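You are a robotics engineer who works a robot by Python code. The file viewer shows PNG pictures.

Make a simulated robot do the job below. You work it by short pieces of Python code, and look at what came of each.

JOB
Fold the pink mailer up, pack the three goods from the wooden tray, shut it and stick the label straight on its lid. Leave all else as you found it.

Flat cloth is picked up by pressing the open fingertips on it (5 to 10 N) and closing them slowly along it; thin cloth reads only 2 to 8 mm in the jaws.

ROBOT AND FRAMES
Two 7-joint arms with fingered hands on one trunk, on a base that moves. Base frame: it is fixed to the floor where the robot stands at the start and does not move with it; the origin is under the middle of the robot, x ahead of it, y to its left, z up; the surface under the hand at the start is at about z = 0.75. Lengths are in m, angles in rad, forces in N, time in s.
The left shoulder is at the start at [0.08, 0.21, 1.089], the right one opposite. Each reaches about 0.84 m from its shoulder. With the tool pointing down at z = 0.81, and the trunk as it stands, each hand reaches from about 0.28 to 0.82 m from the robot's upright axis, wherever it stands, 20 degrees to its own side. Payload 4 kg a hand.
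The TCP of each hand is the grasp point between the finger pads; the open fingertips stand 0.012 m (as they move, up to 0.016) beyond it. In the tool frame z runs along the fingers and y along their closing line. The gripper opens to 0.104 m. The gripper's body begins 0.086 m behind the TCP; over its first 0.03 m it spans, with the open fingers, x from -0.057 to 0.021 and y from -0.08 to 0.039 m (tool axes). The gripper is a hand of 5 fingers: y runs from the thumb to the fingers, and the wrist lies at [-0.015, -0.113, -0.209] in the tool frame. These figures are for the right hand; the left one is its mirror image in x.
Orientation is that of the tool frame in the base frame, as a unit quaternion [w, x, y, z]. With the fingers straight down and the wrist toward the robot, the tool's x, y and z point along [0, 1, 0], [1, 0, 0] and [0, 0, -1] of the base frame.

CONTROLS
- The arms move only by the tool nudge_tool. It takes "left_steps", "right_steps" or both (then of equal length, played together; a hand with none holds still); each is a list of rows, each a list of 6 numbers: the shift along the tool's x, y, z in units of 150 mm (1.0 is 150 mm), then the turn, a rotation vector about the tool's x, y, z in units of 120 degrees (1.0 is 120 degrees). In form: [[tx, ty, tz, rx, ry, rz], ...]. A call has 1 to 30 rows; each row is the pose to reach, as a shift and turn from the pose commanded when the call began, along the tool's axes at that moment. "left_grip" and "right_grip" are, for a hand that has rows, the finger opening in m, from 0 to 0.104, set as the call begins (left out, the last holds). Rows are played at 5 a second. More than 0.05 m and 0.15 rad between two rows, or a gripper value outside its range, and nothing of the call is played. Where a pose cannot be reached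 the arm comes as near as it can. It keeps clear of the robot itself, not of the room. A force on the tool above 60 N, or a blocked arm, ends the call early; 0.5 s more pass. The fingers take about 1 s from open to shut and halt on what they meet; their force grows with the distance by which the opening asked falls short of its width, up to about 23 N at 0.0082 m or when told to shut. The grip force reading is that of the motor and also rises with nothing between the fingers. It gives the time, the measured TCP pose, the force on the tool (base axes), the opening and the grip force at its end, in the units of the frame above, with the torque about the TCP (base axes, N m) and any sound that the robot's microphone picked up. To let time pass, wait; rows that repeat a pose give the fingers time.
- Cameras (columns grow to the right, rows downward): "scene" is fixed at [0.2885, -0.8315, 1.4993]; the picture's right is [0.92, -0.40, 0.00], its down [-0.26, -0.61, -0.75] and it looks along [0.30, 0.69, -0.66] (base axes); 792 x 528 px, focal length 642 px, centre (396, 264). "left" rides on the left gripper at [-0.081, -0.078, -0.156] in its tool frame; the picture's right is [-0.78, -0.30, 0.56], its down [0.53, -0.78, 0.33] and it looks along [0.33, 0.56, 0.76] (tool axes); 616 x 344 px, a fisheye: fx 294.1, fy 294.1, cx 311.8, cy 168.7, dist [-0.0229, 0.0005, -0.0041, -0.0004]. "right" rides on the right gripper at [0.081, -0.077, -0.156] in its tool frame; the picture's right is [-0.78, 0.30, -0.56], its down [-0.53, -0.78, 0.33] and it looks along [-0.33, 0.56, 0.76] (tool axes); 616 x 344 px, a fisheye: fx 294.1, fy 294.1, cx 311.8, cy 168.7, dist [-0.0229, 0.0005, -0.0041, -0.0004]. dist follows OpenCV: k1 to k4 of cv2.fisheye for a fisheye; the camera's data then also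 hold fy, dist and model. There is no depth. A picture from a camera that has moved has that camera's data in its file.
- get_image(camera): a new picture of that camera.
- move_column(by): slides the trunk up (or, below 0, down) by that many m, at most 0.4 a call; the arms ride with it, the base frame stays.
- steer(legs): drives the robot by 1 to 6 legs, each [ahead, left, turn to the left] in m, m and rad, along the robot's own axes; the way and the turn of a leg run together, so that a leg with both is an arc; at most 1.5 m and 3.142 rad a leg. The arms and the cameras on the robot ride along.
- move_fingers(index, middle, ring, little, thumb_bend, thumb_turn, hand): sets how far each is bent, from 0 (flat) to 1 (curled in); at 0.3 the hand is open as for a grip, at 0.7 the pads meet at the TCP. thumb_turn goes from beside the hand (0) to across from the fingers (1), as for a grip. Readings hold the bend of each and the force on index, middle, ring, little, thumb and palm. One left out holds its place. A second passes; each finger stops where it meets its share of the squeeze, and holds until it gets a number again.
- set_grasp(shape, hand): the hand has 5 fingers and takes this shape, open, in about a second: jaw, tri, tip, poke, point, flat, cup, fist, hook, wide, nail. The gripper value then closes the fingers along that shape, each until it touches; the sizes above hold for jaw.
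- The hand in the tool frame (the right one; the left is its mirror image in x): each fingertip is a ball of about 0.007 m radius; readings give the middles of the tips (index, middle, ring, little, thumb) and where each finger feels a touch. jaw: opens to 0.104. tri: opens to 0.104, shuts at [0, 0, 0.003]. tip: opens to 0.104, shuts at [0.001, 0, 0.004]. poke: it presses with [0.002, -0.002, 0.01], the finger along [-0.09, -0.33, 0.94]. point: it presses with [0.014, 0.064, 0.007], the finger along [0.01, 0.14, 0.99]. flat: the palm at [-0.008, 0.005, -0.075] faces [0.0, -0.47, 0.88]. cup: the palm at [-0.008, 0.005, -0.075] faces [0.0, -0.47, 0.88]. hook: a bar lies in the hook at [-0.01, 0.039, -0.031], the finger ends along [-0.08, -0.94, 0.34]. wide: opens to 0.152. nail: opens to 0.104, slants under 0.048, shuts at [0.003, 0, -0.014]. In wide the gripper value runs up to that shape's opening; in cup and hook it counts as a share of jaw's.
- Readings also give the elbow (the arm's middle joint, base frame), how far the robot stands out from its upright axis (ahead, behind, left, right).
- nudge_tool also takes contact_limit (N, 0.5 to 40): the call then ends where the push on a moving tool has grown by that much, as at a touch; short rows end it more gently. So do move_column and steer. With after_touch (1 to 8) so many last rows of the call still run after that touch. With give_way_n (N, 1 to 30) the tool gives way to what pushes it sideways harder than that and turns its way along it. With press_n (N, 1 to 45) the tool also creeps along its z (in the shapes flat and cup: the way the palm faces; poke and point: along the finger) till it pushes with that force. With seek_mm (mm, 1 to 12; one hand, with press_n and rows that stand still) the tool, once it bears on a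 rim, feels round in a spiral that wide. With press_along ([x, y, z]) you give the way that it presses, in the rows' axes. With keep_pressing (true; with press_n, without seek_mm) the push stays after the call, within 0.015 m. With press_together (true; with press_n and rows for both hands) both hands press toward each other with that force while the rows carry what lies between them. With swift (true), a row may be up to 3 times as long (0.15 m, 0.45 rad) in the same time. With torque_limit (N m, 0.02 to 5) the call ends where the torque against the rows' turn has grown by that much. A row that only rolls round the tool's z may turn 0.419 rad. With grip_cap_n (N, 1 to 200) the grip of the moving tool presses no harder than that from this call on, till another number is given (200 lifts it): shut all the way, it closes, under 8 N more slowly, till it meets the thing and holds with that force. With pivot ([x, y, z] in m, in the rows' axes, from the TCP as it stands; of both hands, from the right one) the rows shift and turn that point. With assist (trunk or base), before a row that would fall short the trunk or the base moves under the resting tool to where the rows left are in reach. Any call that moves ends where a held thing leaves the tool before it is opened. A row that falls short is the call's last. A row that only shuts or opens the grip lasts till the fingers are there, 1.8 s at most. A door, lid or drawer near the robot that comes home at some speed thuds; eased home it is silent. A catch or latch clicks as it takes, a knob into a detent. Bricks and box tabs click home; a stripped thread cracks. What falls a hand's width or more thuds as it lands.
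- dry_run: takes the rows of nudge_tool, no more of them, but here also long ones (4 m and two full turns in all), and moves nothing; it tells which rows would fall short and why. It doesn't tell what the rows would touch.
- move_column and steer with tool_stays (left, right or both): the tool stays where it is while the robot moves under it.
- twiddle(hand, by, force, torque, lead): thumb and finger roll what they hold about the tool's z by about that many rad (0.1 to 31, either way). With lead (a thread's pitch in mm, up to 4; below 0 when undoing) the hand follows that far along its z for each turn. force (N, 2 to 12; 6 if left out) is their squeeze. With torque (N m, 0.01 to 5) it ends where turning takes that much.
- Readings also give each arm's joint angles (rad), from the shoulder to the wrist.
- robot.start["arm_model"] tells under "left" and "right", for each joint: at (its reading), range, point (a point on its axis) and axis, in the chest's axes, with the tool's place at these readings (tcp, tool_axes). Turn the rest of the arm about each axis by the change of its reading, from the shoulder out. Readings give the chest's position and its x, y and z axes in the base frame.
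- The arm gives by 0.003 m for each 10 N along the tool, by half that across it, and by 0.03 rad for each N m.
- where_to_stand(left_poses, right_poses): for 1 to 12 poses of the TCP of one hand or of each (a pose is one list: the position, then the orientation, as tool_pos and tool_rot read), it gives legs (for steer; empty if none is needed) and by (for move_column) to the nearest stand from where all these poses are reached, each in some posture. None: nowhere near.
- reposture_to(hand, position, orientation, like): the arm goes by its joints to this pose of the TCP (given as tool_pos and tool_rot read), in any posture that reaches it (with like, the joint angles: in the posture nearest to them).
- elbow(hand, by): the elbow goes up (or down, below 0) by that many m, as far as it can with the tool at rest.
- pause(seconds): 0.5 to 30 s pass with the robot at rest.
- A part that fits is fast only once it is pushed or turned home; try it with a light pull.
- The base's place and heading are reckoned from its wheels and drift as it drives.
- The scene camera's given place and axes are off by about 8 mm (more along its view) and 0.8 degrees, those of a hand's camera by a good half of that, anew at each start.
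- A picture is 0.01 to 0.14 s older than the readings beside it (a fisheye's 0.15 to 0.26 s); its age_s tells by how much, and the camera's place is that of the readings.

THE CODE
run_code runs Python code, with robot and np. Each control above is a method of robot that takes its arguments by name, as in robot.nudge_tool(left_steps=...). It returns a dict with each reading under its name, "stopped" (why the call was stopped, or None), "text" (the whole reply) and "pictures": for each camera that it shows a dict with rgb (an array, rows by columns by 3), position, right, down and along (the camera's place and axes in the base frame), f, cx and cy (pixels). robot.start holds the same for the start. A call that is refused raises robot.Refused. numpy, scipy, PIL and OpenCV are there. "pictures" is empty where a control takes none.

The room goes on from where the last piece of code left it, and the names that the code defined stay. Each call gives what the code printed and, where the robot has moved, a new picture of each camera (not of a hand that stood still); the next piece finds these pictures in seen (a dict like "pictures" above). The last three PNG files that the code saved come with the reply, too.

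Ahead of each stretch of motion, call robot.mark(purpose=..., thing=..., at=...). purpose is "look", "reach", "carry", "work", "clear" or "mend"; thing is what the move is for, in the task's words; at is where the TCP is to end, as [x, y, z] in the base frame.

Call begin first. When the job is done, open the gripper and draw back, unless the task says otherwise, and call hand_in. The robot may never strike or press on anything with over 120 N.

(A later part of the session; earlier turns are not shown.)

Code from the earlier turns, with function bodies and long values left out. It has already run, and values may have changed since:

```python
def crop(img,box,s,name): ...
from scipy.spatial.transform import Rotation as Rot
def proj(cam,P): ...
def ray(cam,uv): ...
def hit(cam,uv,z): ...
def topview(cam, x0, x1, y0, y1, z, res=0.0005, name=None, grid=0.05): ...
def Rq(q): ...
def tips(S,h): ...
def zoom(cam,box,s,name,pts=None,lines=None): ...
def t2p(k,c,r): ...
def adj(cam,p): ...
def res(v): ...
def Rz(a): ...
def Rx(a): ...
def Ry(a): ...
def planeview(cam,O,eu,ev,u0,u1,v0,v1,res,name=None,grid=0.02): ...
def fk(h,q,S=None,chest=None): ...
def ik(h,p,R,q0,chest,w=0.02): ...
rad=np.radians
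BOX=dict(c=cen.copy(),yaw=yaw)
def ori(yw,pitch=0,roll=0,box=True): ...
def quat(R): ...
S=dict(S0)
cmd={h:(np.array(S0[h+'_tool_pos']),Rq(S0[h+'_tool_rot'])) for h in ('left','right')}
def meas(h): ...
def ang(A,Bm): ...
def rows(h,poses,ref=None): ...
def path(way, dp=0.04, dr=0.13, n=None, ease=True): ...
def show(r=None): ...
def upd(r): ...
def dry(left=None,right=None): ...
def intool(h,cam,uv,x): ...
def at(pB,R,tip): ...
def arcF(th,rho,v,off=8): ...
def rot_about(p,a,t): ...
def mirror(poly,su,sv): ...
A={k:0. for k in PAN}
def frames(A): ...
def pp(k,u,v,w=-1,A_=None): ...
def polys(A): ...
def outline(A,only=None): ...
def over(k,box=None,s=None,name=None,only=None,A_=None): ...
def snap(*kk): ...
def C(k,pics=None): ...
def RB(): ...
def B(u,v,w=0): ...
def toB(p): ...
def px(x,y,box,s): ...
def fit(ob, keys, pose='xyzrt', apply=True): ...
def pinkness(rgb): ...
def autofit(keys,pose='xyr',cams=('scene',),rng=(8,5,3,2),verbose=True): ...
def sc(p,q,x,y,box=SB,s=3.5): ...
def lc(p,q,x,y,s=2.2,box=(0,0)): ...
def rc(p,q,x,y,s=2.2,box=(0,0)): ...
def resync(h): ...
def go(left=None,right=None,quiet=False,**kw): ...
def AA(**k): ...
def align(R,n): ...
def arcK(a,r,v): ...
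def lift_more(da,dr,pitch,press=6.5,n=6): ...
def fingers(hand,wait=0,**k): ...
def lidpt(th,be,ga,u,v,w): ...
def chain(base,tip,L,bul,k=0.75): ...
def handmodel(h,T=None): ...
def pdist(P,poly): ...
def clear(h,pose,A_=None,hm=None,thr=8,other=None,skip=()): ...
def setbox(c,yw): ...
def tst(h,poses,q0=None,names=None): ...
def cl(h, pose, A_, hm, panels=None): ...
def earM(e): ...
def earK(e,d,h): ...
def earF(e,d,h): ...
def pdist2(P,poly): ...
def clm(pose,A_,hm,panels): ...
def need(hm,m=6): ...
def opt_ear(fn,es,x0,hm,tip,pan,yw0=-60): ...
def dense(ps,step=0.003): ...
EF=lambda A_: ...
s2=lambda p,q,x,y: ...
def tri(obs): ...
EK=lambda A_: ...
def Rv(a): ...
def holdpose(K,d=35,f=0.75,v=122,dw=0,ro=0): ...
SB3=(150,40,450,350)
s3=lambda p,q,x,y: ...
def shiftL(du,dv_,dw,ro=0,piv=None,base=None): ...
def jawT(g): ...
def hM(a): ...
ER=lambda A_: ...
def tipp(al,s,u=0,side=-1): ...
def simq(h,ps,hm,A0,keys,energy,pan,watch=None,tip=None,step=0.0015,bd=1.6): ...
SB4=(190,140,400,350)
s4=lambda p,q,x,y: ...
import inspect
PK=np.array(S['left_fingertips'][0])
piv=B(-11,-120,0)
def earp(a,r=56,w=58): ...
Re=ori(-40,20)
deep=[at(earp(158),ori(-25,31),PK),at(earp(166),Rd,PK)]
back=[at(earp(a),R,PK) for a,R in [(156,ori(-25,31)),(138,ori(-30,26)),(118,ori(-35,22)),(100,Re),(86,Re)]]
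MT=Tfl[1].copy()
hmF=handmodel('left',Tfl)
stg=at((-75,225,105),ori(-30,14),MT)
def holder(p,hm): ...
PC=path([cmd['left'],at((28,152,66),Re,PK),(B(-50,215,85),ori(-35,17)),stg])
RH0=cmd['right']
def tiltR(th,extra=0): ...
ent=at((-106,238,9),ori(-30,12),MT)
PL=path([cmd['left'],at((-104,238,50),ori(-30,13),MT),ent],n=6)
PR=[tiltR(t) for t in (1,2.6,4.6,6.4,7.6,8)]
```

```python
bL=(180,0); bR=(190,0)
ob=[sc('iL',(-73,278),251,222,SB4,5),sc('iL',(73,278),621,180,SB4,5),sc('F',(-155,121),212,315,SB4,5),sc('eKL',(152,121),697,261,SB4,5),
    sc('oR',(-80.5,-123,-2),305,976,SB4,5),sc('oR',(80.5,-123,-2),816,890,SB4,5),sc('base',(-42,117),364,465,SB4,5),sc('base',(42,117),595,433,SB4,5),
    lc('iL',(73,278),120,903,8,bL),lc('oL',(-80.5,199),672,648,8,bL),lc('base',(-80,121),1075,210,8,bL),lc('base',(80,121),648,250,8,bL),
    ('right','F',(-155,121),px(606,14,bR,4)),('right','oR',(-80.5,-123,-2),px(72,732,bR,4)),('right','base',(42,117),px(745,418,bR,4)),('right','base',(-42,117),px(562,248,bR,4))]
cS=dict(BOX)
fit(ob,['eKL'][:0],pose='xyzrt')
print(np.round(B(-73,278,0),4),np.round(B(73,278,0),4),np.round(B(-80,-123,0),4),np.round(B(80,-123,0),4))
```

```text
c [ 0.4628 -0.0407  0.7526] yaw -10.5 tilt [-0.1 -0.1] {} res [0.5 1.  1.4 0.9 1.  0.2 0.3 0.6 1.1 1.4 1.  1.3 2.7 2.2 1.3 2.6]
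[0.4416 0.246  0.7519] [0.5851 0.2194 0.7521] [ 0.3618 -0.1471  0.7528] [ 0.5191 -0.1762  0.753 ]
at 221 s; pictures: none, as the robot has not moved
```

```python
BOX['tilt']=np.zeros(2); BOX['c'][2]=0.7525
p,R=meas('right'); print(np.round(toB(p),1)); print(np.round(toB(p+np.array(S['right_touch'])@R.T),1))
hmR=handmodel('right')
for pt in (7,15,22,28,34,40):
    ps=(B(-10.5,-119.5,28),ori(90,pt))
    print(pt,clear('right',ps,A,hmR,12,skip=('eFR','eKR')))
nm,X,rr=hmR
for n_,x,r_ in zip(nm,X,rr):
    if n_[:3] in('idx','mid','lit'): print(n_,np.round(x*1000),round(r_*1000,1))
tst('right',[(B(-10.5,-122,28),ori(90,pt)) for pt in (15,28,40)])
```

```text
[ -11.4 -123.    28.7]
[[ -18.7 -117.    27.1]
 [  -1.8 -116.3   28.3]
 [  14.6 -118.    32.3]
 [  29.7 -115.9   42.5]
 [ -12.  -126.3   27.7]]
7 th2/oR:-4 lit2/iR:-3 ring2/iR:-1 mid2/iR:0 idx2/iR:1 th2/iR:2 lit2/oR:4 ring2/oR:6 mid2/oR:7 idx2/oR:7 lit1/iR:9 lit0/sR:10 lit0/iR:10 idx1/iR:11 mid1/iR:12
15 th2/oR:-5 lit2/iR:-4 ring2/iR:-1 mid2/iR:0 idx2/iR:1 th2/iR:2 lit2/oR:2 lit0/sR:4 lit0/iR:4 lit1/iR:5 ring2/oR:5 idx0/sR:6 idx0/iR:6 mid2/oR:7 idx2/oR:7 lit1/sR:8 mid0/sR:8 mid0/iR:8 ring0/sR:9 ring0/iR:9 idx1/iR:9 mid1/iR:10 ring1/iR:10 lit0/oR:10 lit1/oR:12
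22 lit2/iR:-6 th2/oR:-5 ring2/iR:-2 lit0/sR:0 lit0/iR:0 mid2/iR:0 lit2/oR:0 idx2/iR:1 idx0/sR:1 idx0/iR:1 th2/iR:1 lit1/iR:2 lit1/sR:3 mid0/sR:3 mid0/iR:3 ring0/sR:3 ring0/iR:3 ring2/oR:5 lit0/oR:5 idx1/iR:6 mid2/oR:6 idx2/oR:7 idx0/oR:7 ring1/iR:7 mid1/iR:8 lit1/oR:8 mid0/oR:9 ring0/oR:9 idx1/sR:10 ring1/sR:10 mid1/sR:10
28 lit2/iR:-8 th2/oR:-6 lit0/sR:-3 lit0/iR:-3 idx0/sR:-3 idx0/iR:-3 lit1/iR:-3 ring2/iR:-3 lit1/sR:-2 lit2/oR:-1 ring0/sR:0 ring0/iR:0 mid0/sR:0 mid0/iR:0 mid2/iR:0 idx2/iR:0 lit0/oR:1 th2/iR:1 idx1/iR:2 idx0/oR:2 lit1/oR:4 mid1/iR:4 ring1/iR:4 ring2/oR:4 mid0/oR:5 ring0/oR:5 ring1/sR:6 idx1/sR:6 mid1/sR:6 mid2/oR:6 idx2/oR:7 idx1/oR:9 mid1/oR:10 ring1/oR:10
34 lit2/iR:-8 lit1/iR:-7 lit0/iR:-7 lit0/sR:-7 th2/oR:-6 lit1/sR:-6 idx0/sR:-4 idx0/iR:-4 ring2/iR:-3 lit2/oR:-3 idx0/oR:-2 idx1/iR:-2 ring0/sR:-2 ring0/iR:-2 mid0/iR:-2 lit0/oR:-2 mid0/sR:-2 lit1/oR:-1 mid2/iR:-1 mid1/iR:0 ring1/iR:0 idx2/iR:0 th2/iR:0 ring0/oR:1 mid0/oR:1 ring1/sR:1 mid1/sR:2 idx1/sR:2 ring2/oR:3 idx1/oR:5 mid2/oR:6 mid1/oR:6 ring1/oR:6 idx2/oR:7
40 lit1/iR:-8 lit2/iR:-8 idx0/iR:-8 lit0/sR:-8 idx0/sR:-7 mid0/sR:-7 mid0/iR:-7 lit1/sR:-7 th2/oR:-7 lit0/oR:-6 ring0/sR:-6 ring0/iR:-6 idx1/iR:-6 lit1/oR:-6 lit0/iR:-5 ring1/iR:-5 mid1/iR:-5 idx0/oR:-4 lit2/oR:-4 ring2/iR:-4 ring1/sR:-3 mid1/sR:-2 ring0/oR:-2 mid0/oR:-2 mid2/iR:-1 idx1/sR:-1 idx2/iR:0 th2/iR:0 idx1/oR:1 ring1/oR:2 mid1/oR:2 ring2/oR:2 mid2/oR:5 idx2/oR:6 lit2/sR:12
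idx0 [  8.  28. -64.] 8.9
idx0 [  7.  30. -53.] 8.8
idx0 [  7.  31. -42.] 8.6
idx0 [  7.  32. -31.] 8.5
idx1 [  6.  30. -26.] 8.2
idx1 [  6.  28. -21.] 8.0
idx1 [  6.  26. -15.] 7.8
idx1 [  6.  24. -10.] 7.5
idx2 [ 6. 21. -7.] 7.4
idx2 [ 6. 17. -4.] 7.2
idx2 [ 5. 14. -0.] 7.1
idx2 [ 5. 11.  3.] 7.0
mid0 [-10.  30. -67.] 8.9
mid0 [-10.  31. -55.] 8.8
mid0 [-10.  33. -44.] 8.6
mid0 [-10.  35. -32.] 8.5
mid1 [-10.  32. -27.] 8.2
mid1 [-10.  30. -21.] 8.0
mid1 [-10.  27. -15.] 7.8
mid1 [-10.  25. -10.] 7.5
mid2 [-10.  21.  -7.] 7.4
mid2 [-10.  18.  -4.] 7.2
mid2 [-10.  14.  -1.] 7.1
mid2 [-10.  11.   2.] 7.0
lit0 [-42.  24. -64.] 8.9
lit0 [-42.  26. -56.] 8.8
lit0 [-42.  28. -47.] 8.6
lit0 [-42.  31. -38.] 8.5
lit1 [-42.  29. -34.] 8.2
lit1 [-42.  27. -30.] 8.0
lit1 [-42.  25. -25.] 7.8
lit1 [-42.  23. -21.] 7.5
lit2 [-42.  20. -19.] 7.4
lit2 [-42.  16. -16.] 7.2
lit2 [-42.  13. -14.] 7.1
lit2 [-42.  10. -12.] 7.0
right 0 [ 0.43  -0.159  0.78 ] err 0.0000 0.000 [ 1.03  0.38 -0.99  1.34  1.22 -1.48 -1.51] elb [ 0.12 -0.31  0.94] wr [ 0.42 -0.32  0.95]
right 1 [ 0.43  -0.159  0.78 ] err 0.0000 0.000 [ 1.03  0.37 -0.91  1.19  1.43 -1.53 -1.71] elb [ 0.11 -0.3   0.94] wr [ 0.41 -0.36  0.91]
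right 2 [ 0.43  -0.159  0.78 ] err 0.0000 0.000 [ 0.99  0.39 -0.84  0.99  1.63 -1.6  -1.88] elb [ 0.12 -0.3   0.94] wr [ 0.4  -0.38  0.87]
at 221 s; pictures: none, as the robot has not moved
```

```python
p0=B(-11.4,-122.5,26.8)
def tiltR2(pt,yw=91):
    th=max(0,pt-21); Q=Rot.from_rotvec(RB()[:,0]*rad(th)).as_matrix(); pv=B(0,-124,-2.5)
    return (pv+Q@(p0-pv),ori(yw,pt))
print(Rot.from_matrix(ori(90,7).T@cmd['right'][1]).as_rotvec()*57.3)
PR=[tiltR2(a,y) for a,y in ((10,93.2),(15,93.2),(20,93),(24,93),(27,93),(29.5,93),(30.5,93))]
robot.mark(purpose='work',thing='mailer (tip it to raise its left flap)',at=[float(x) for x in np.round(PR[-1][0],3)])
go(right=PR,grip_cap_n=12)
snap('scene','left','right')
zoom(C('scene'),SB4,5,'a.png'); zoom(C('left'),(140,0,360,150),6.5,'b.png'); zoom(C('right'),(190,0,460,300),4,'c.png')
```

```text
[-1.00539656e-03  3.95493103e-01 -3.50908123e+00]
t 223.3 stopped: None
left B [-220.7  268.3  -31.9] xyz [0.2946 0.2633 0.7206] F [0.3, 0.1, -0.8] gap 0.0961 ff [0.1, 0.1, 0.0, 0.0, 0.1, 0.1] elb [0.0211, 0.1137, 0.9436] err [ 0.5 -0.5  0.4] 0.01
right B [ -12.  -131.    26.7] xyz [ 0.4272 -0.1673  0.7792] F [-1.3, -1.0, 4.7] gap 0.0124 ff [5.9, 3.2, 0.0, 0.9, 10.1, 0.1] elb [0.1187, -0.3059, 0.9363] err [-1.2 -3.5  0.1] 0.013
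  > right_touch: [[0.0065, 0.0081, 0.0028], [-0.0091, 0.0051, 0.0], -, [-0.041, 0.0036, -0.0149], [-0.0004, -0.0025, 0.0032]]
  > right joints allow a turn about the tool's z of: [2.793, -1.745]
  > stops so far: 1, the hardest at 63 N
at 223 s; pictures: scene, right, a.png, b.png, c.png
```

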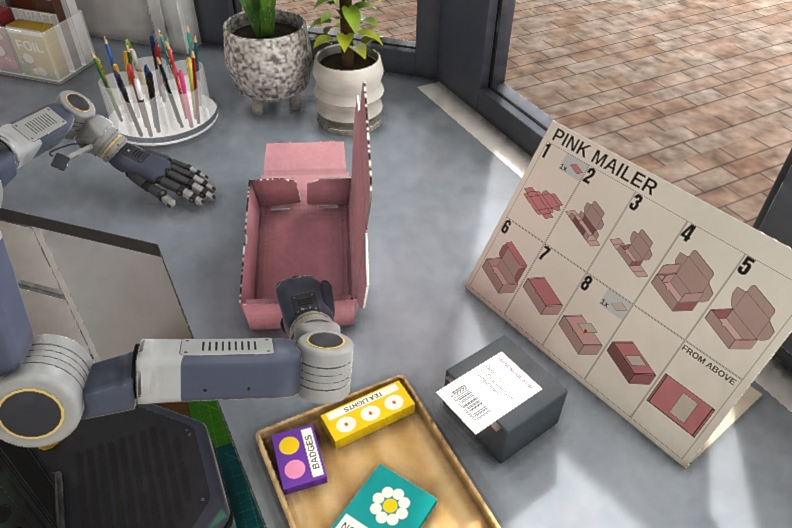

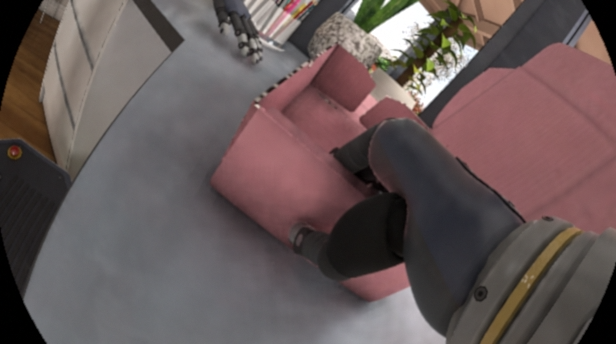

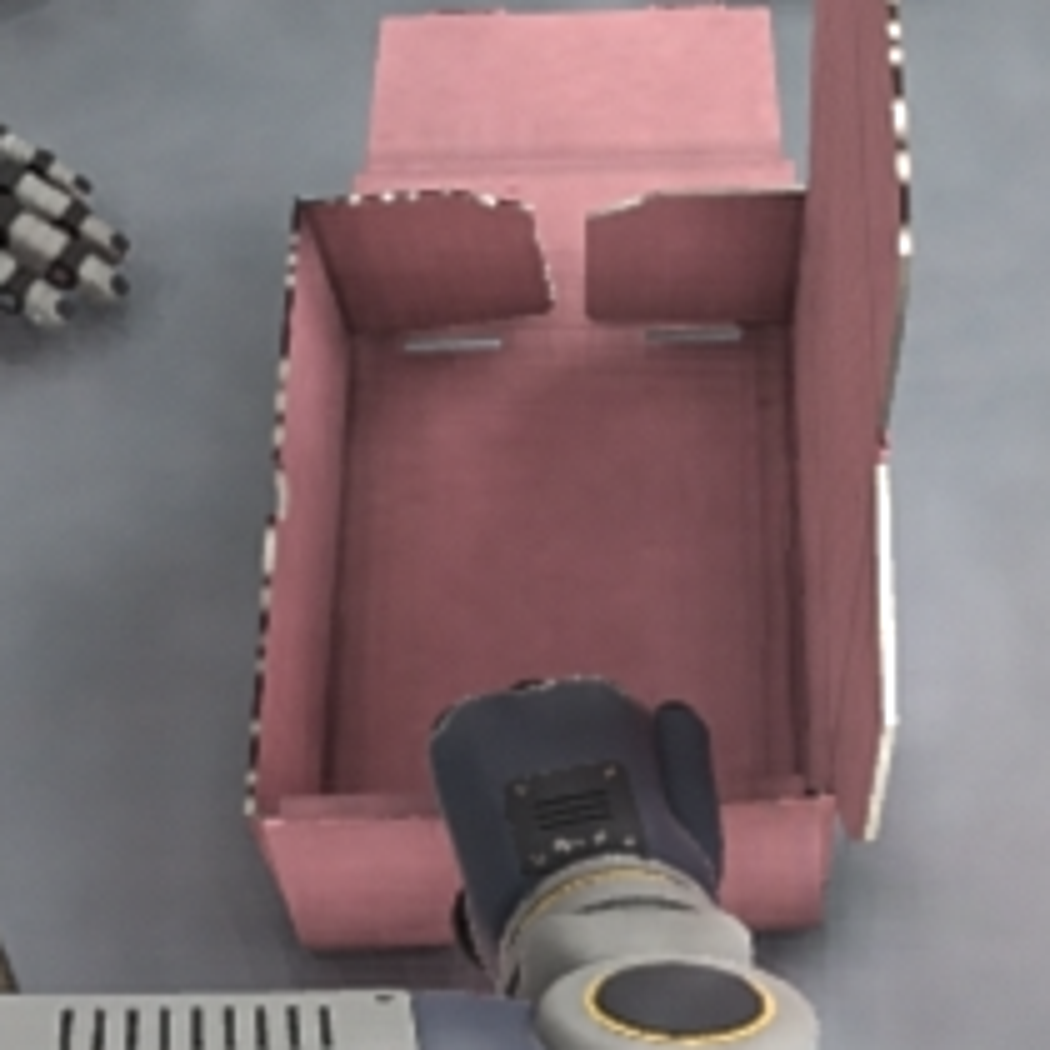

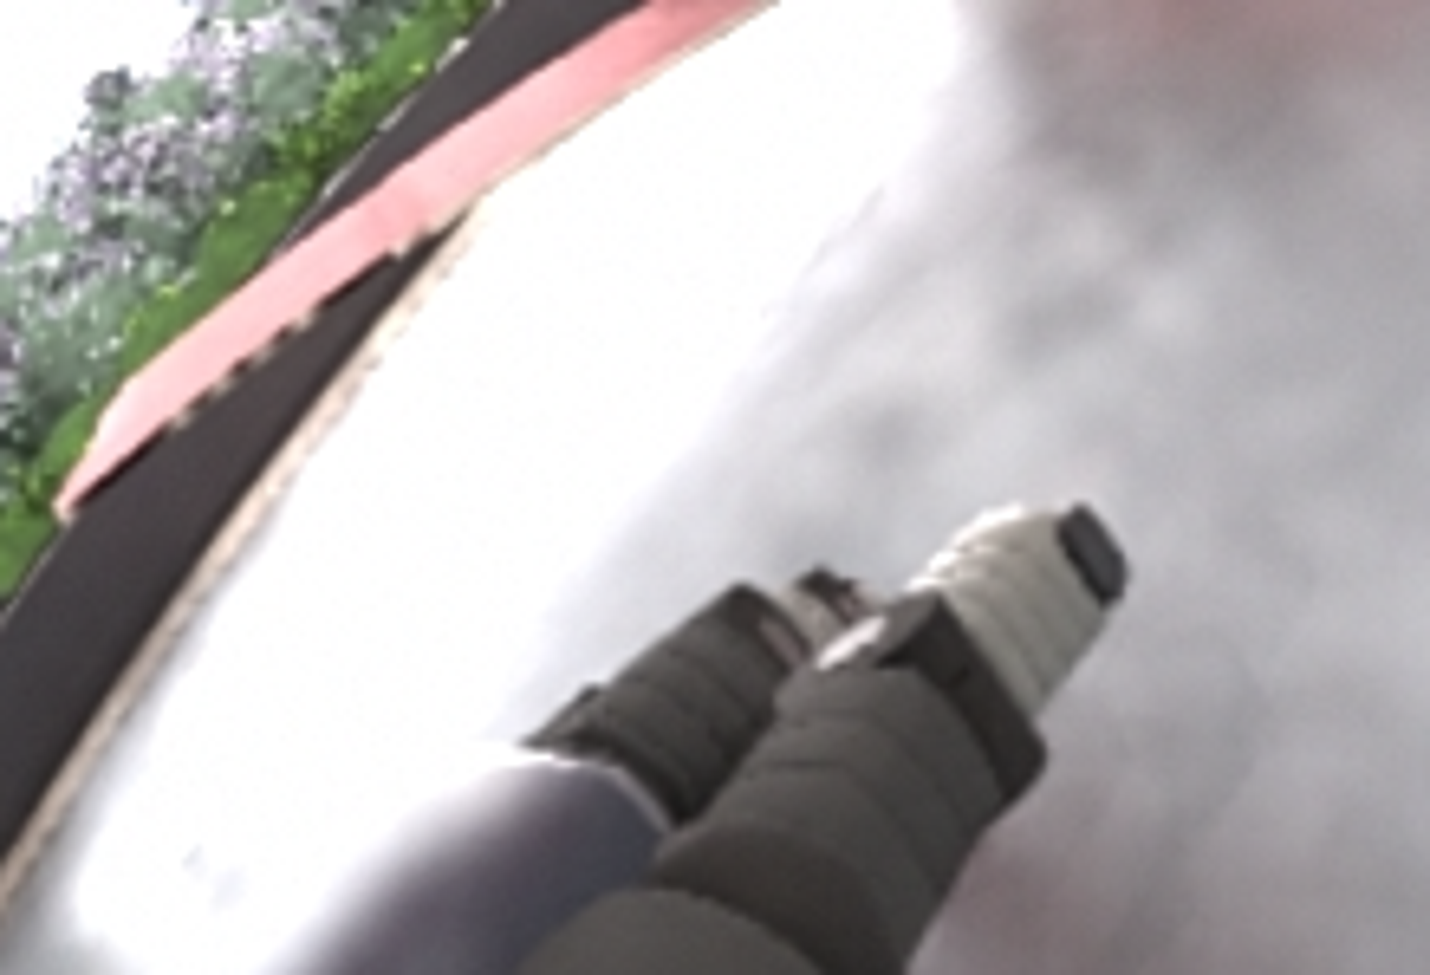

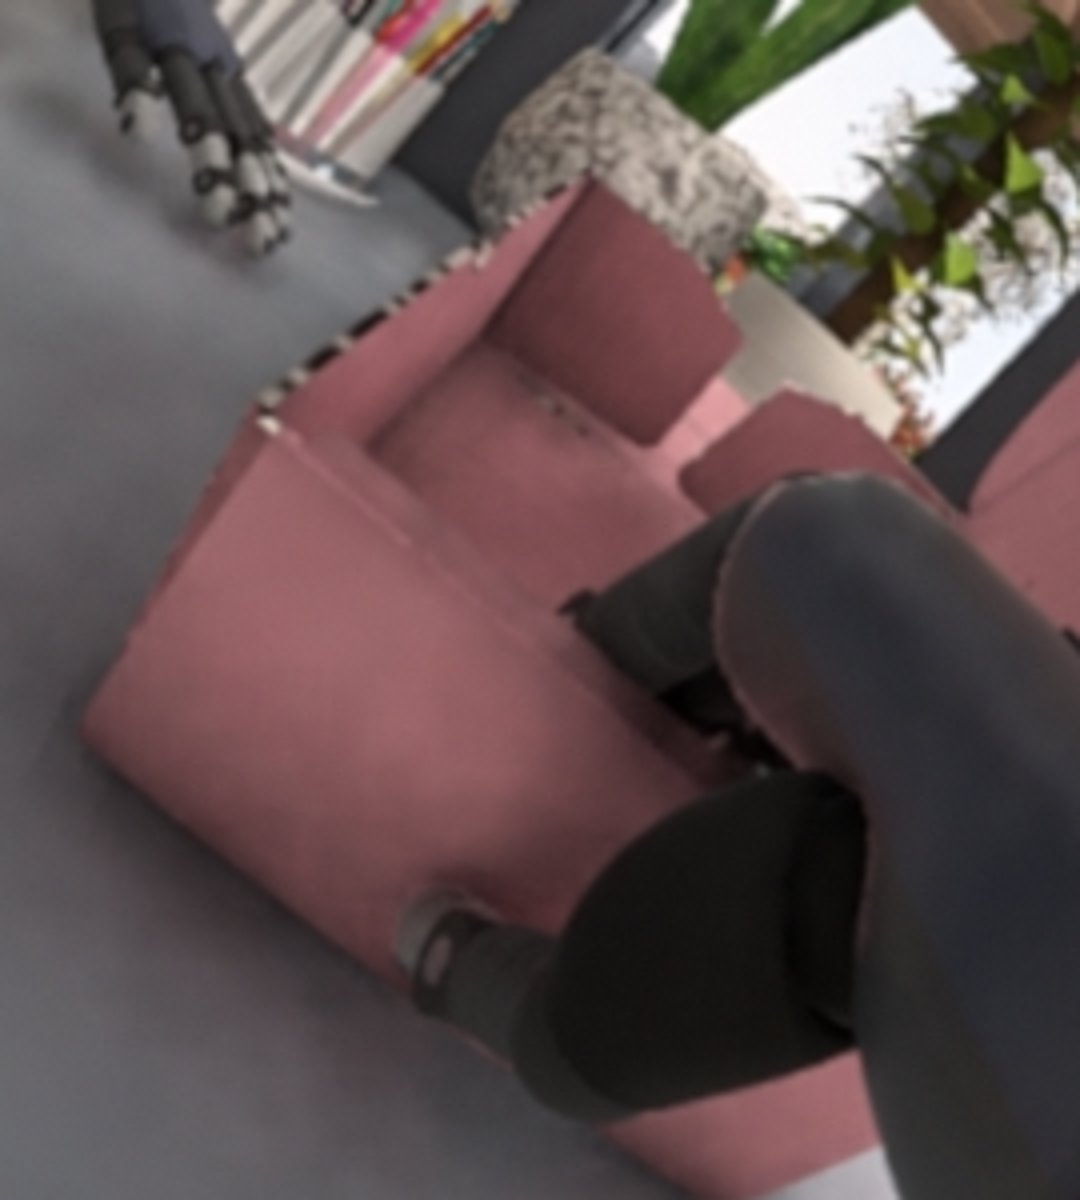

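```python
bL=(140,0)
ob=[sc('iL',(-73,278),382,17,SB4,5),sc('iL',(73,278),769,8,SB4,5),sc('F',(-155,121),296,198,SB4,5),sc('eKL',(152,121),806,192,SB4,5),sc('F',(-155,-121),249,813,SB4,5),
    sc('oR',(-80.5,-123,-2),301,950,SB4,5),sc('oR',(80.5,-123,-2),822,924,SB4,5),sc('base',(-42,117),452,346,SB4,5),sc('base',(42,117),693,335,SB4,5),
    sc('oL',(-80.5,199),355,175,SB4,5),sc('oL',(80.5,199),794,163,SB4,5),
    lc('iL',(73,278),128,378,6.5,bL),lc('iL',(-73,278),58,510,6.5,bL),
    ('right','F',(-155,121),px(590,175,bR,4)),('right','oR',(-80.5,-123,-2),px(84,730,bR,4))]
B0=dict(BOX); B0['c']=BOX['c'].copy()
BOX['tilt']=rad(np.array([12.,0])); BOX['yaw']=rad(-18); BOX['c']=BOX['c']+np.array([0.02,0,0.025])
fit(ob,['oL','F'],pose='xyzrt')
print(np.round(B(*pp('iL',-73,278)),4),np.round(B(*pp('iL',73,278)),4),np.round(B(*pp('oL',0,199)),4),np.round(B(-80,-123,0),4),np.round(B(80,-123,0),4))
over('scene',SB3,3.5,'a.png'); over('right',name='b.png')
```

```text
c [ 0.48   -0.0525  0.781 ] yaw -19.5 tilt [11.7 -0.3] {'oL': np.float64(1.9), 'F': np.float64(84.8)} res [0.8 0.4 0.6 0.8 1.4 0.8 0.6 0.4 0.9 0.5 0.1 1.1 0.5 0.7 2.5]
[0.5017 0.2277 0.8411] [0.6393 0.1788 0.8418] [0.5449 0.1309 0.8229] [ 0.3645 -0.1393  0.7557] [ 0.5152 -0.1928  0.7565]
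at 223 s; pictures: a.png, b.png
```

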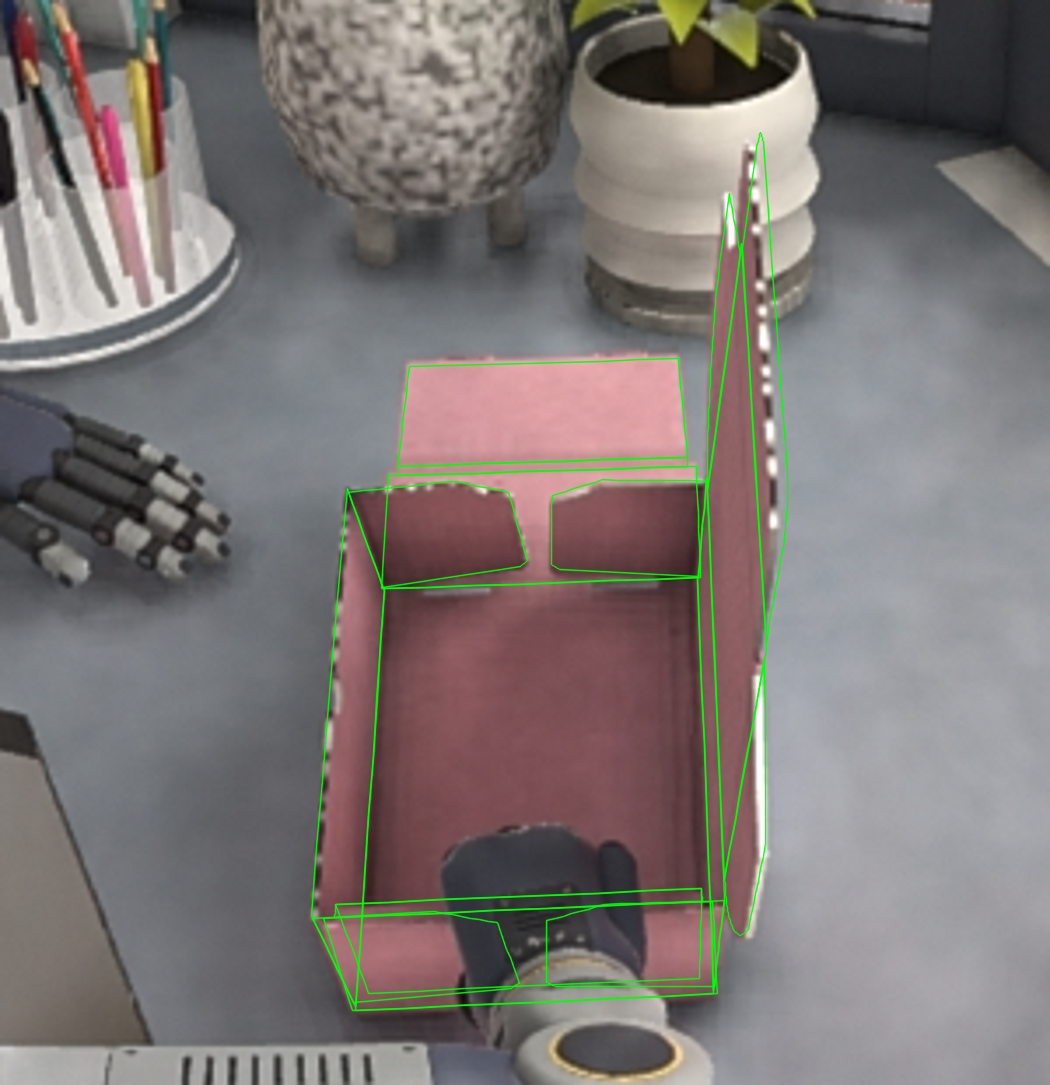

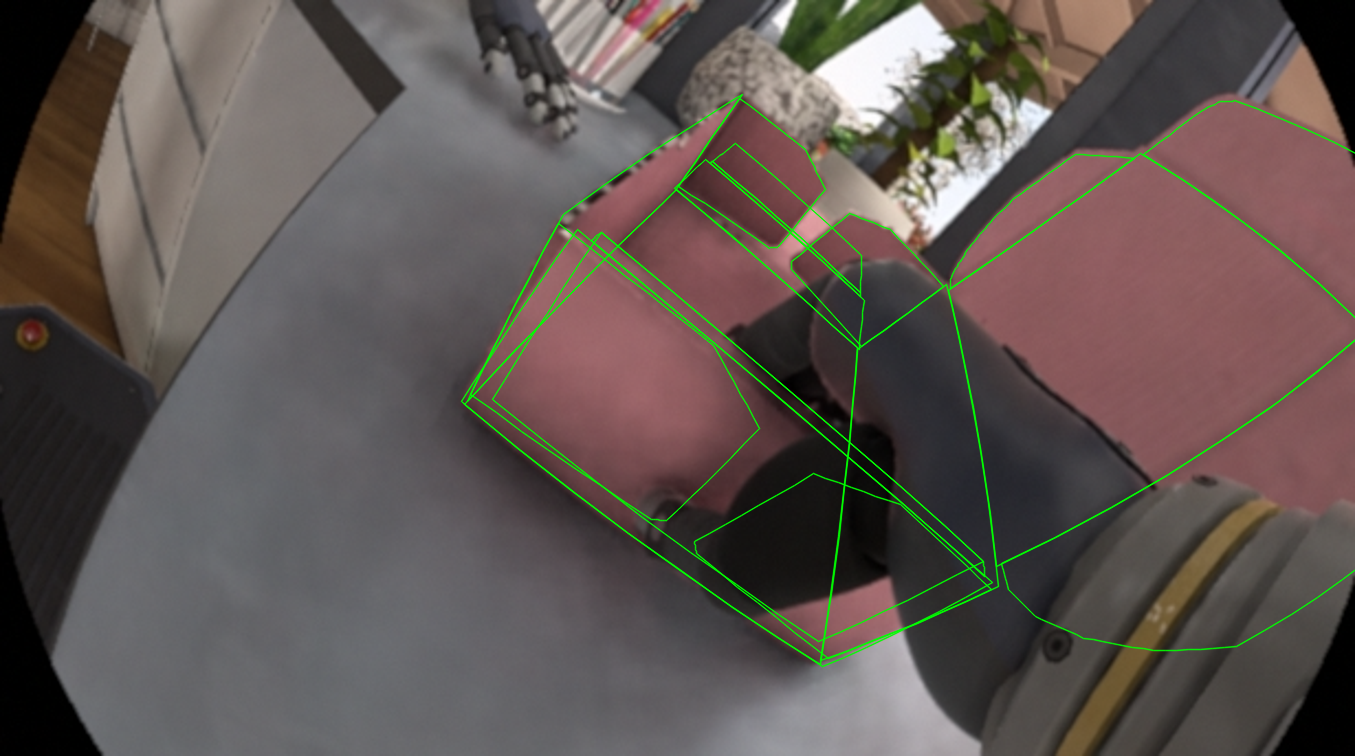

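```python
pc=meas('right')[0].copy(); Rc=cmd['right'][1]
def yawR(a): return (pc+np.array([0,0,0.0008*min(1,a/3)]),Rz(rad(a))@Rc)
resync('right'); cmd['right']=(cmd['right'][0],Rc); print(np.round((cmd['right'][0]-pc)*1000,1))
pc=cmd['right'][0].copy()
BOX['c']=pc+Rz(rad(15))@(BOX['c']-pc); BOX['yaw']+=rad(15)
tp=B(-12,203,0); tp[2]=0.787
Ru=ori(-40,12); und=(tp-Ru@MT,Ru)
PL=path([cmd['left'],und],n=7); PR=[yawR(a) for a in (1,3.5,6.5,9.5,12.3,14.2,15)]
for p in PL[3:]: print(clear('left',p,A,hmF,25),holder(p,hmF))
robot.mark(purpose='reach',thing="mailer's left side flap",at=[float(x) for x in np.round(und[0],3)])
go(left=PL,right=PR)
snap('scene','left','right')
over('scene',SB3,3.5,'a.png'); over('left',name='b.png'); over('right',name='c.png')
```

```text
[ 0.2  0.5 -1.3]
lit0/iL:24 73
palm/iL:15 mid0/iL:15 ring0/iL:17 lit0/iL:17 idx0/iL:19 lit1/iL:19 idx1/iL:20 idx1/sL:23 idx0/sL:23 mid1/iL:24 71
palm/iL:2 mid0/iL:6 idx0/iL:9 ring0/iL:10 lit0/iL:12 lit1/iL:14 idx1/iL:15 th2/oL:15 idx0/sL:15 idx1/sL:16 idx1/oL:18 th2/sL:18 mid1/iL:18 idx0/oL:19 th2/iL:19 idx2/oL:21 idx2/sL:21 ring1/iL:22 idx2/iL:22 th1/iL:23 lit2/iL:23 mid1/sL:23 th1/oL:25 mid0/sL:25 th1/sL:25 70
palm/iL:-3 mid0/iL:3 idx0/iL:5 ring0/iL:8 lit0/iL:9 th2/oL:11 lit1/iL:11 idx0/sL:12 idx1/iL:12 idx1/sL:12 th2/sL:13 th2/iL:14 idx1/oL:15 idx0/oL:15 mid1/iL:15 th1/iL:17 th1/oL:18 th1/sL:18 idx2/oL:18 idx2/sL:19 ring1/iL:19 mid1/sL:20 lit2/iL:20 idx2/iL:21 mid0/sL:21 mid1/oL:23 mid2/sL:23 mid2/iL:23 mid2/oL:24 70
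t 225.2 stopped: None
left B [-96.3 242.4 -88.3] xyz [0.373  0.2193 0.7433] F [-0.3, -0.4, -0.2] gap 0.0961 ff [0.1, 0.0, 0.0, 0.1, 0.1, 0.1] elb [0.0269, 0.1558, 0.9259] err [-0.2  1.1 -2.4] 0.006
right B [ -11.5 -123.5   23.8] xyz [ 0.4272 -0.1673  0.7792] F [0.8, 0.2, 4.2] gap 0.0125 ff [7.5, 2.8, 0.1, 0.1, 9.0, 0.0] elb [0.1733, -0.3316, 0.9593] err [-0.2 -0.5  0.5] 0.015
  > right_touch: [[0.0065, 0.009, 0.004], [-0.0087, 0.0039, 0.0002], -, -, [-0.0002, -0.0042, 0.0019]]
  > left joints allow a turn about the tool's z of: [4.014, -0.698]
  > right joints allow a turn about the tool's z of: [4.538, -1.222]
  > stops so far: 1, the hardest at 63 N
at 225 s; pictures: scene, right, left, a.png, b.png, c.png
```

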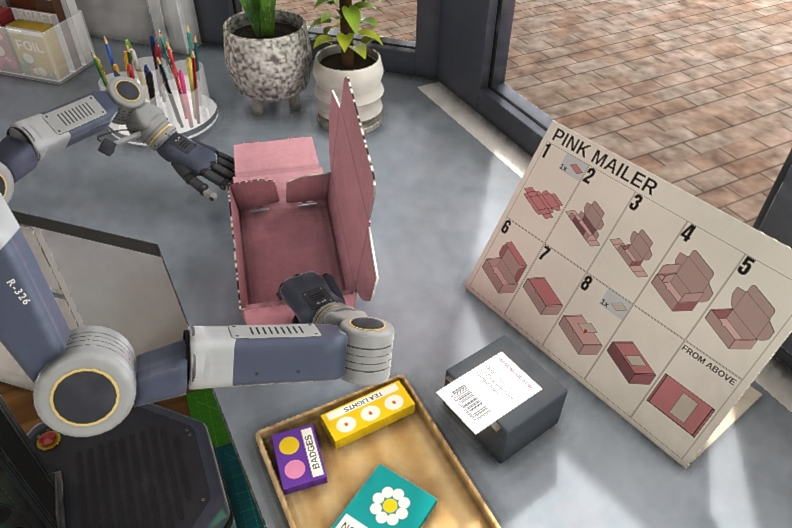

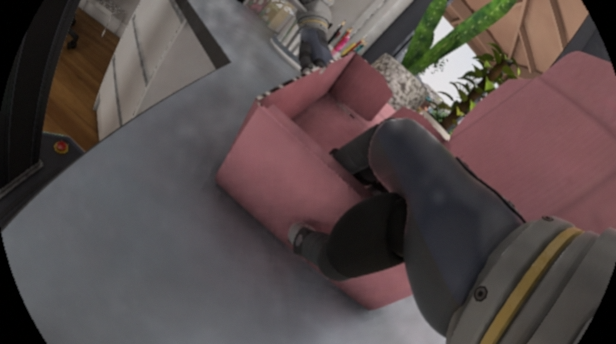

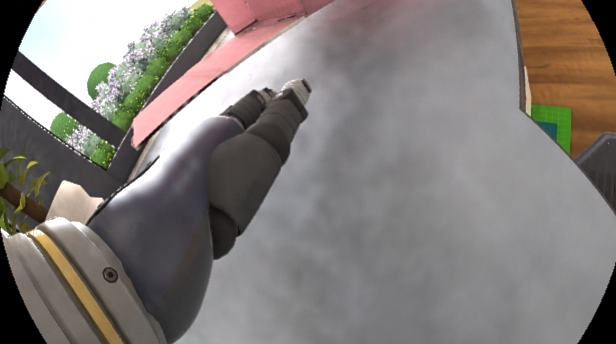

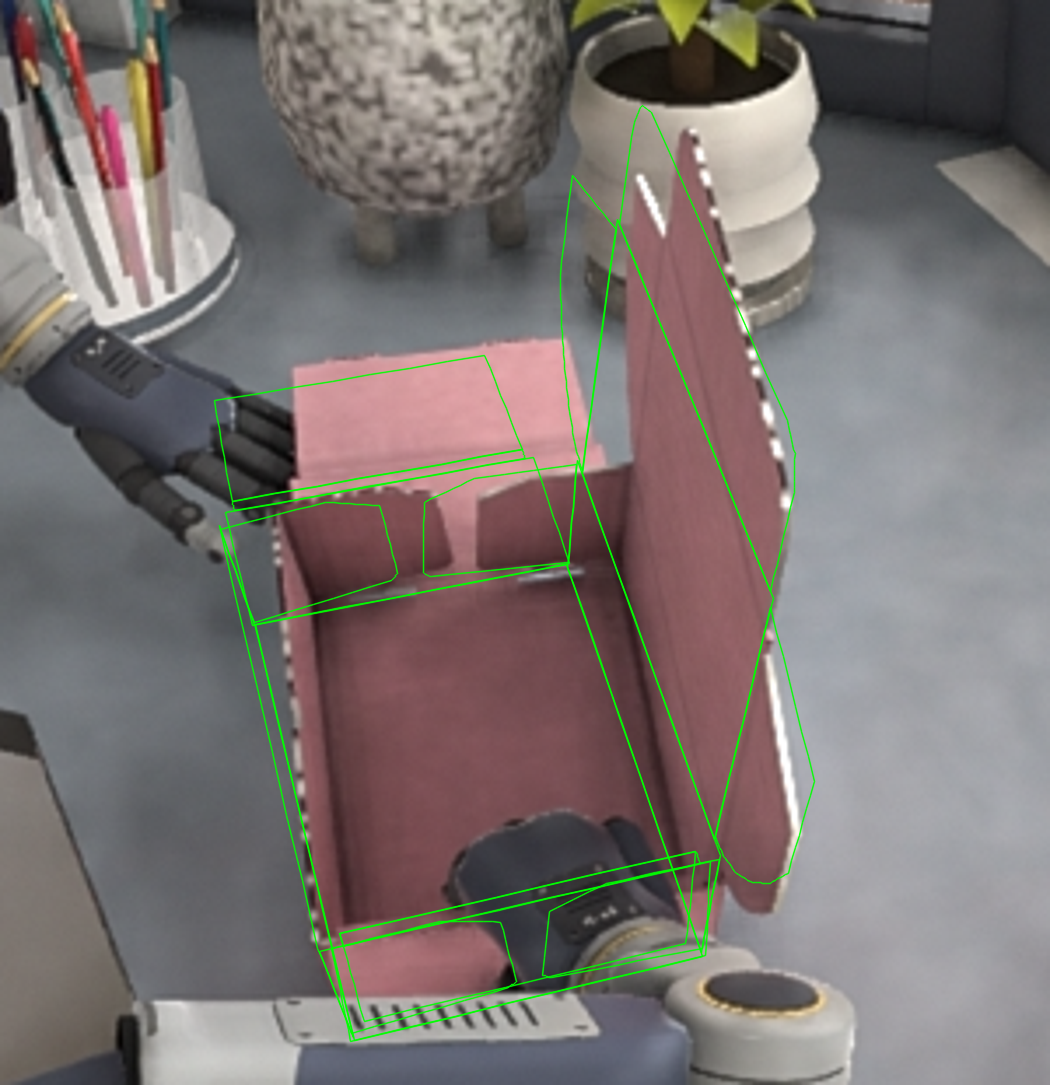

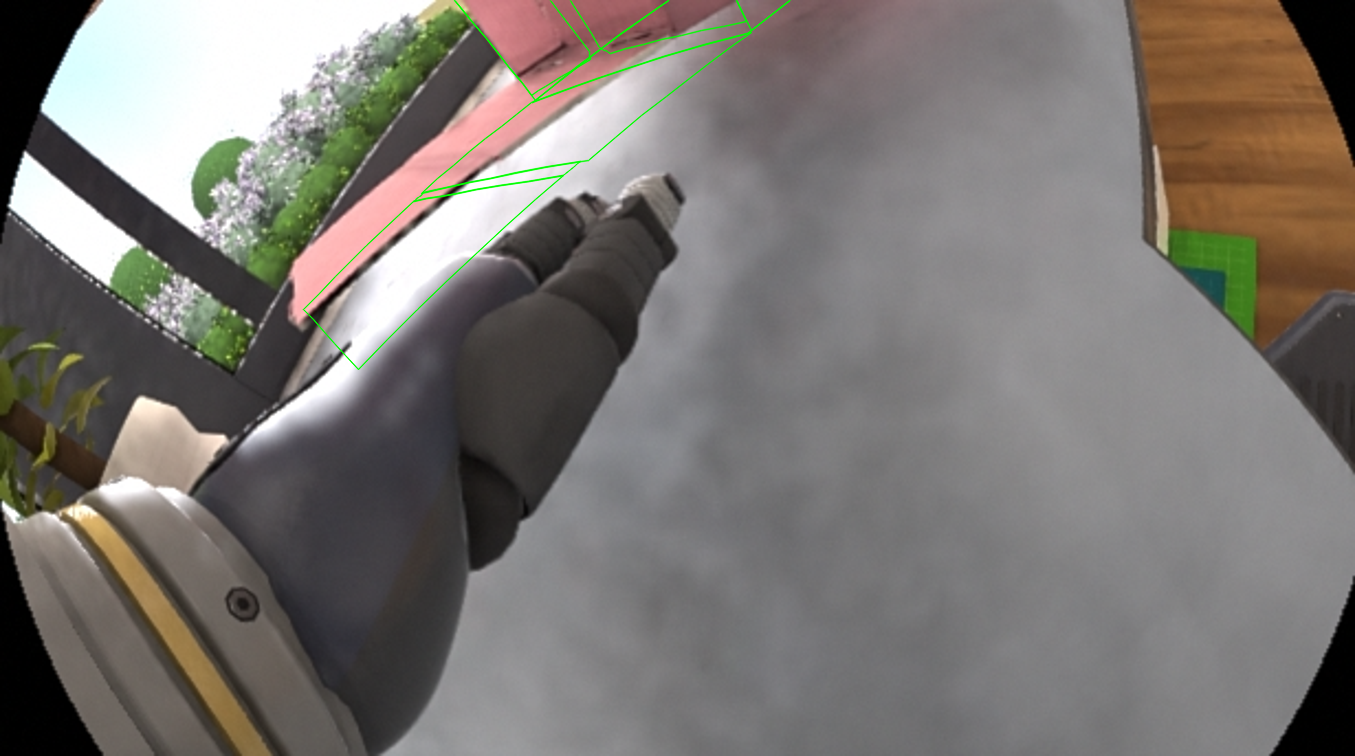

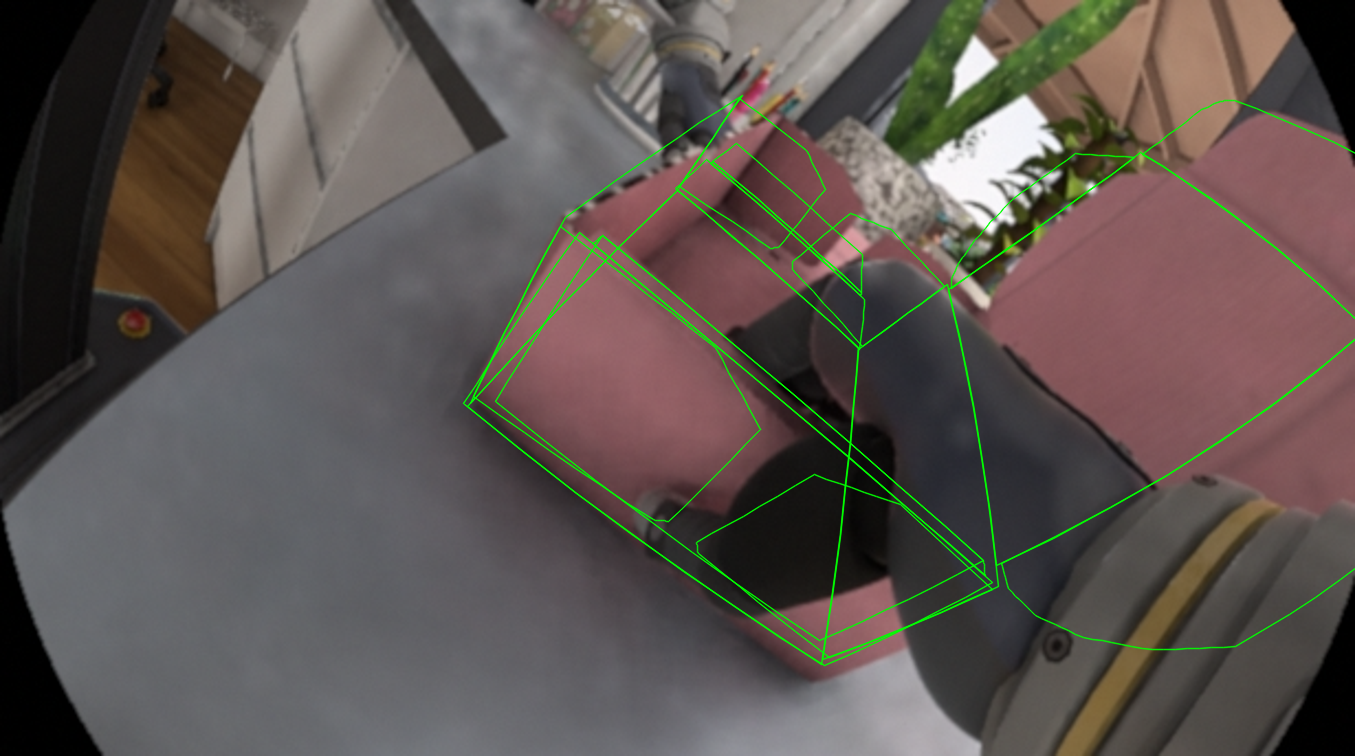

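```python
ob=[s3('iL',(-73,278),293,367),s3('iL',(73,278),567,340),s3('F',(-155,121),275,508),s3('eKL',(152,121),633,463),s3('F',(-155,-121),317,942),
    s3('base',(-42,117),384,595),s3('base',(42,117),551,575),s3('oL',(80.5,199),604,446),
    lc('iL',(-73,278),307,320),lc('oL',(-80.5,199),494,161),
    rc('F',(-155,121),778,113),rc('oR',(-80.5,-123,-2),477,403),rc('oR',(80.5,-123,-2),815,680)]
fit(ob,['oL'],pose='xyzrt')
print(np.round(toB(tips(S,'left')),1)); print(np.round(toB(tips(S,'right')),1))
print(np.round(B(-80,-123,-2),4),np.round(B(80,-123,-2),4))
over('scene',SB3,3.5,'a.png')
```

```text
c [ 0.4624 -0.046   0.7827] yaw -10.9 tilt [14.1 -0.2] {'oL': np.float64(0.9)} res [0.3 0.8 2.1 0.6 0.4 0.2 0.2 0.6 5.  3.2 2.7 2.7 4.5]
[[ -70.7  181.5  -40. ]
 [ -48.9  192.4  -46. ]
 [ -43.7  215.5  -49.1]
 [ -53.3  248.5  -50.6]
 [-123.5  184.1  -27. ]]
[[ -22.  -111.9   27.8]
 [  -4.3 -110.9   26.6]
 [  10.6 -103.9   30.4]
 [  28.4 -104.3   38.9]
 [ -10.1 -131.2   23.7]]
[ 0.3615 -0.1476  0.7505] [ 0.5186 -0.1778  0.751 ]
at 225 s; pictures: a.png
```

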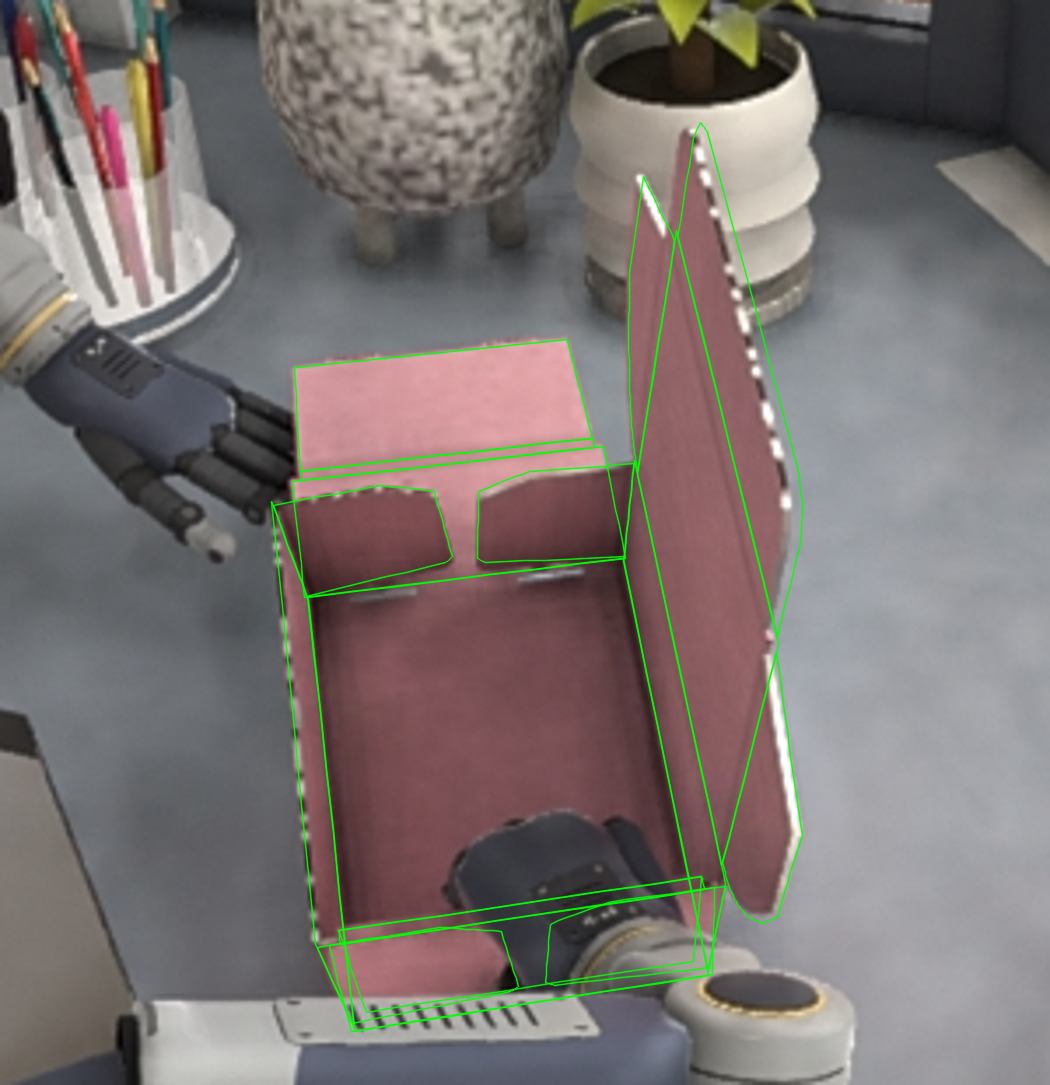

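```python
BT=dict(BOX); BT['c']=BOX['c'].copy()
edge=B(-11,-123,-2)
def flatbox(yaw):
    BOX['tilt']=np.zeros(2); BOX['yaw']=rad(yaw); c=edge+RB()@np.array([0.011,0.123,0]); c[2]=0.7525; BOX['c']=c
flatbox(-8)
# check the floor-press pose first
hmO=handmodel('right',jawT(0.104)); MO=jawT(0.104)[1]
for v_,pt in [(-36,-10),(-25,-10),(-25,-16),(-15,-16),(-15,-22)]:
    ps=at((0,v_,7),ori(90,pt),MO); print(v_,pt,np.round(toB(ps[0])),clear('right',ps,A,hmO,14,skip=('eFR','eKR')))
Ru=ori(-50,22); und=at((-5,188,45),Ru,MT)
PL=path([cmd['left'],und],n=7)
RRt=ori(92,6); tR=(B(-11,-126,26.5),RRt)
PR=path([cmd['right'],tR],n=7)
print([holder(p,hmF) for p in PL])
robot.mark(purpose='work',thing="mailer's left side flap",at=[float(x) for x in np.round(und[0],3)])
go(left=PL,right=PR)
snap('scene','left','right')
over('scene',SB3,3.5,'a.png'); over('left',name='b.png')
```

```text
-36 -10 [-11. -93.  21.] th0/oR:-4 th0/sR:-4 th1/oR:-2 th1/sR:-2 mid2/base:0 idx2/base:1 th0/iR:2 ring2/base:4 th1/iR:5 th2/oR:14
-25 -10 [-11. -82.  21.] th1/oR:-13 th1/sR:-13 th0/sR:-7 th0/oR:-6 th0/iR:-6 th1/iR:-6 mid2/base:0 idx2/base:1 th2/oR:3 ring2/base:4 th2/iR:9
-25 -16 [-11. -81.  27.] th1/oR:-10 th1/sR:-10 th1/iR:-8 th2/oR:-2 mid2/base:0 idx2/base:1 th0/sR:3 th0/iR:3 ring2/base:4 th2/iR:4 th0/oR:6 th2/sR:7
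-15 -16 [-11. -71.  27.] th1/iR:-10 th2/oR:-10 th1/sR:-8 th1/oR:-8 th2/iR:-6 mid2/base:0 idx2/base:1 ring2/base:4 th2/sR:5 th0/sR:8 th0/iR:8 th0/oR:13
-15 -22 [-11. -68.  33.] th2/iR:-10 th2/oR:-8 th1/sR:-8 th1/iR:-8 th2/sR:-6 th1/oR:-1 mid2/base:0 idx2/base:1 ring2/base:3
[66, 57, 46, 36, 26, 19, 16]
t 227.2 stopped: None
left B [-72.  251.9 -15.3] xyz [0.421  0.2191 0.7372] F [-0.1, -0.4, -0.5] gap 0.0961 ff [0.4, 0.1, 0.0, 0.0, 0.0, 0.0] elb [0.0834, 0.2224, 0.919] err [ 0.4  1.3 -2.3] 0.006
right B [ -10.4 -123.5   28.4] xyz [ 0.4298 -0.1612  0.7809] F [-0.1, 0.3, 2.5] gap 0.0114 ff [5.0, 2.8, 0.0, 0.0, 7.3, 0.0] elb [0.1277, -0.3186, 0.941] err [1.  2.4 1.9] 0.014
  > left_touch: [[-0.0121, 0.0693, -0.0614], -, -, -, -]
  > right_touch: [[0.0063, 0.0051, 0.004], [-0.0104, 0.004, 0.0014], -, -, [-0.0018, -0.0055, 0.0008]]
  > left joints allow a turn about the tool's z of: [2.269, -2.793]
  > right joints allow a turn about the tool's z of: [2.967, -2.269]
  > stops so far: 1, the hardest at 63 N
at 227 s; pictures: scene, right, left, a.png, b.png
```

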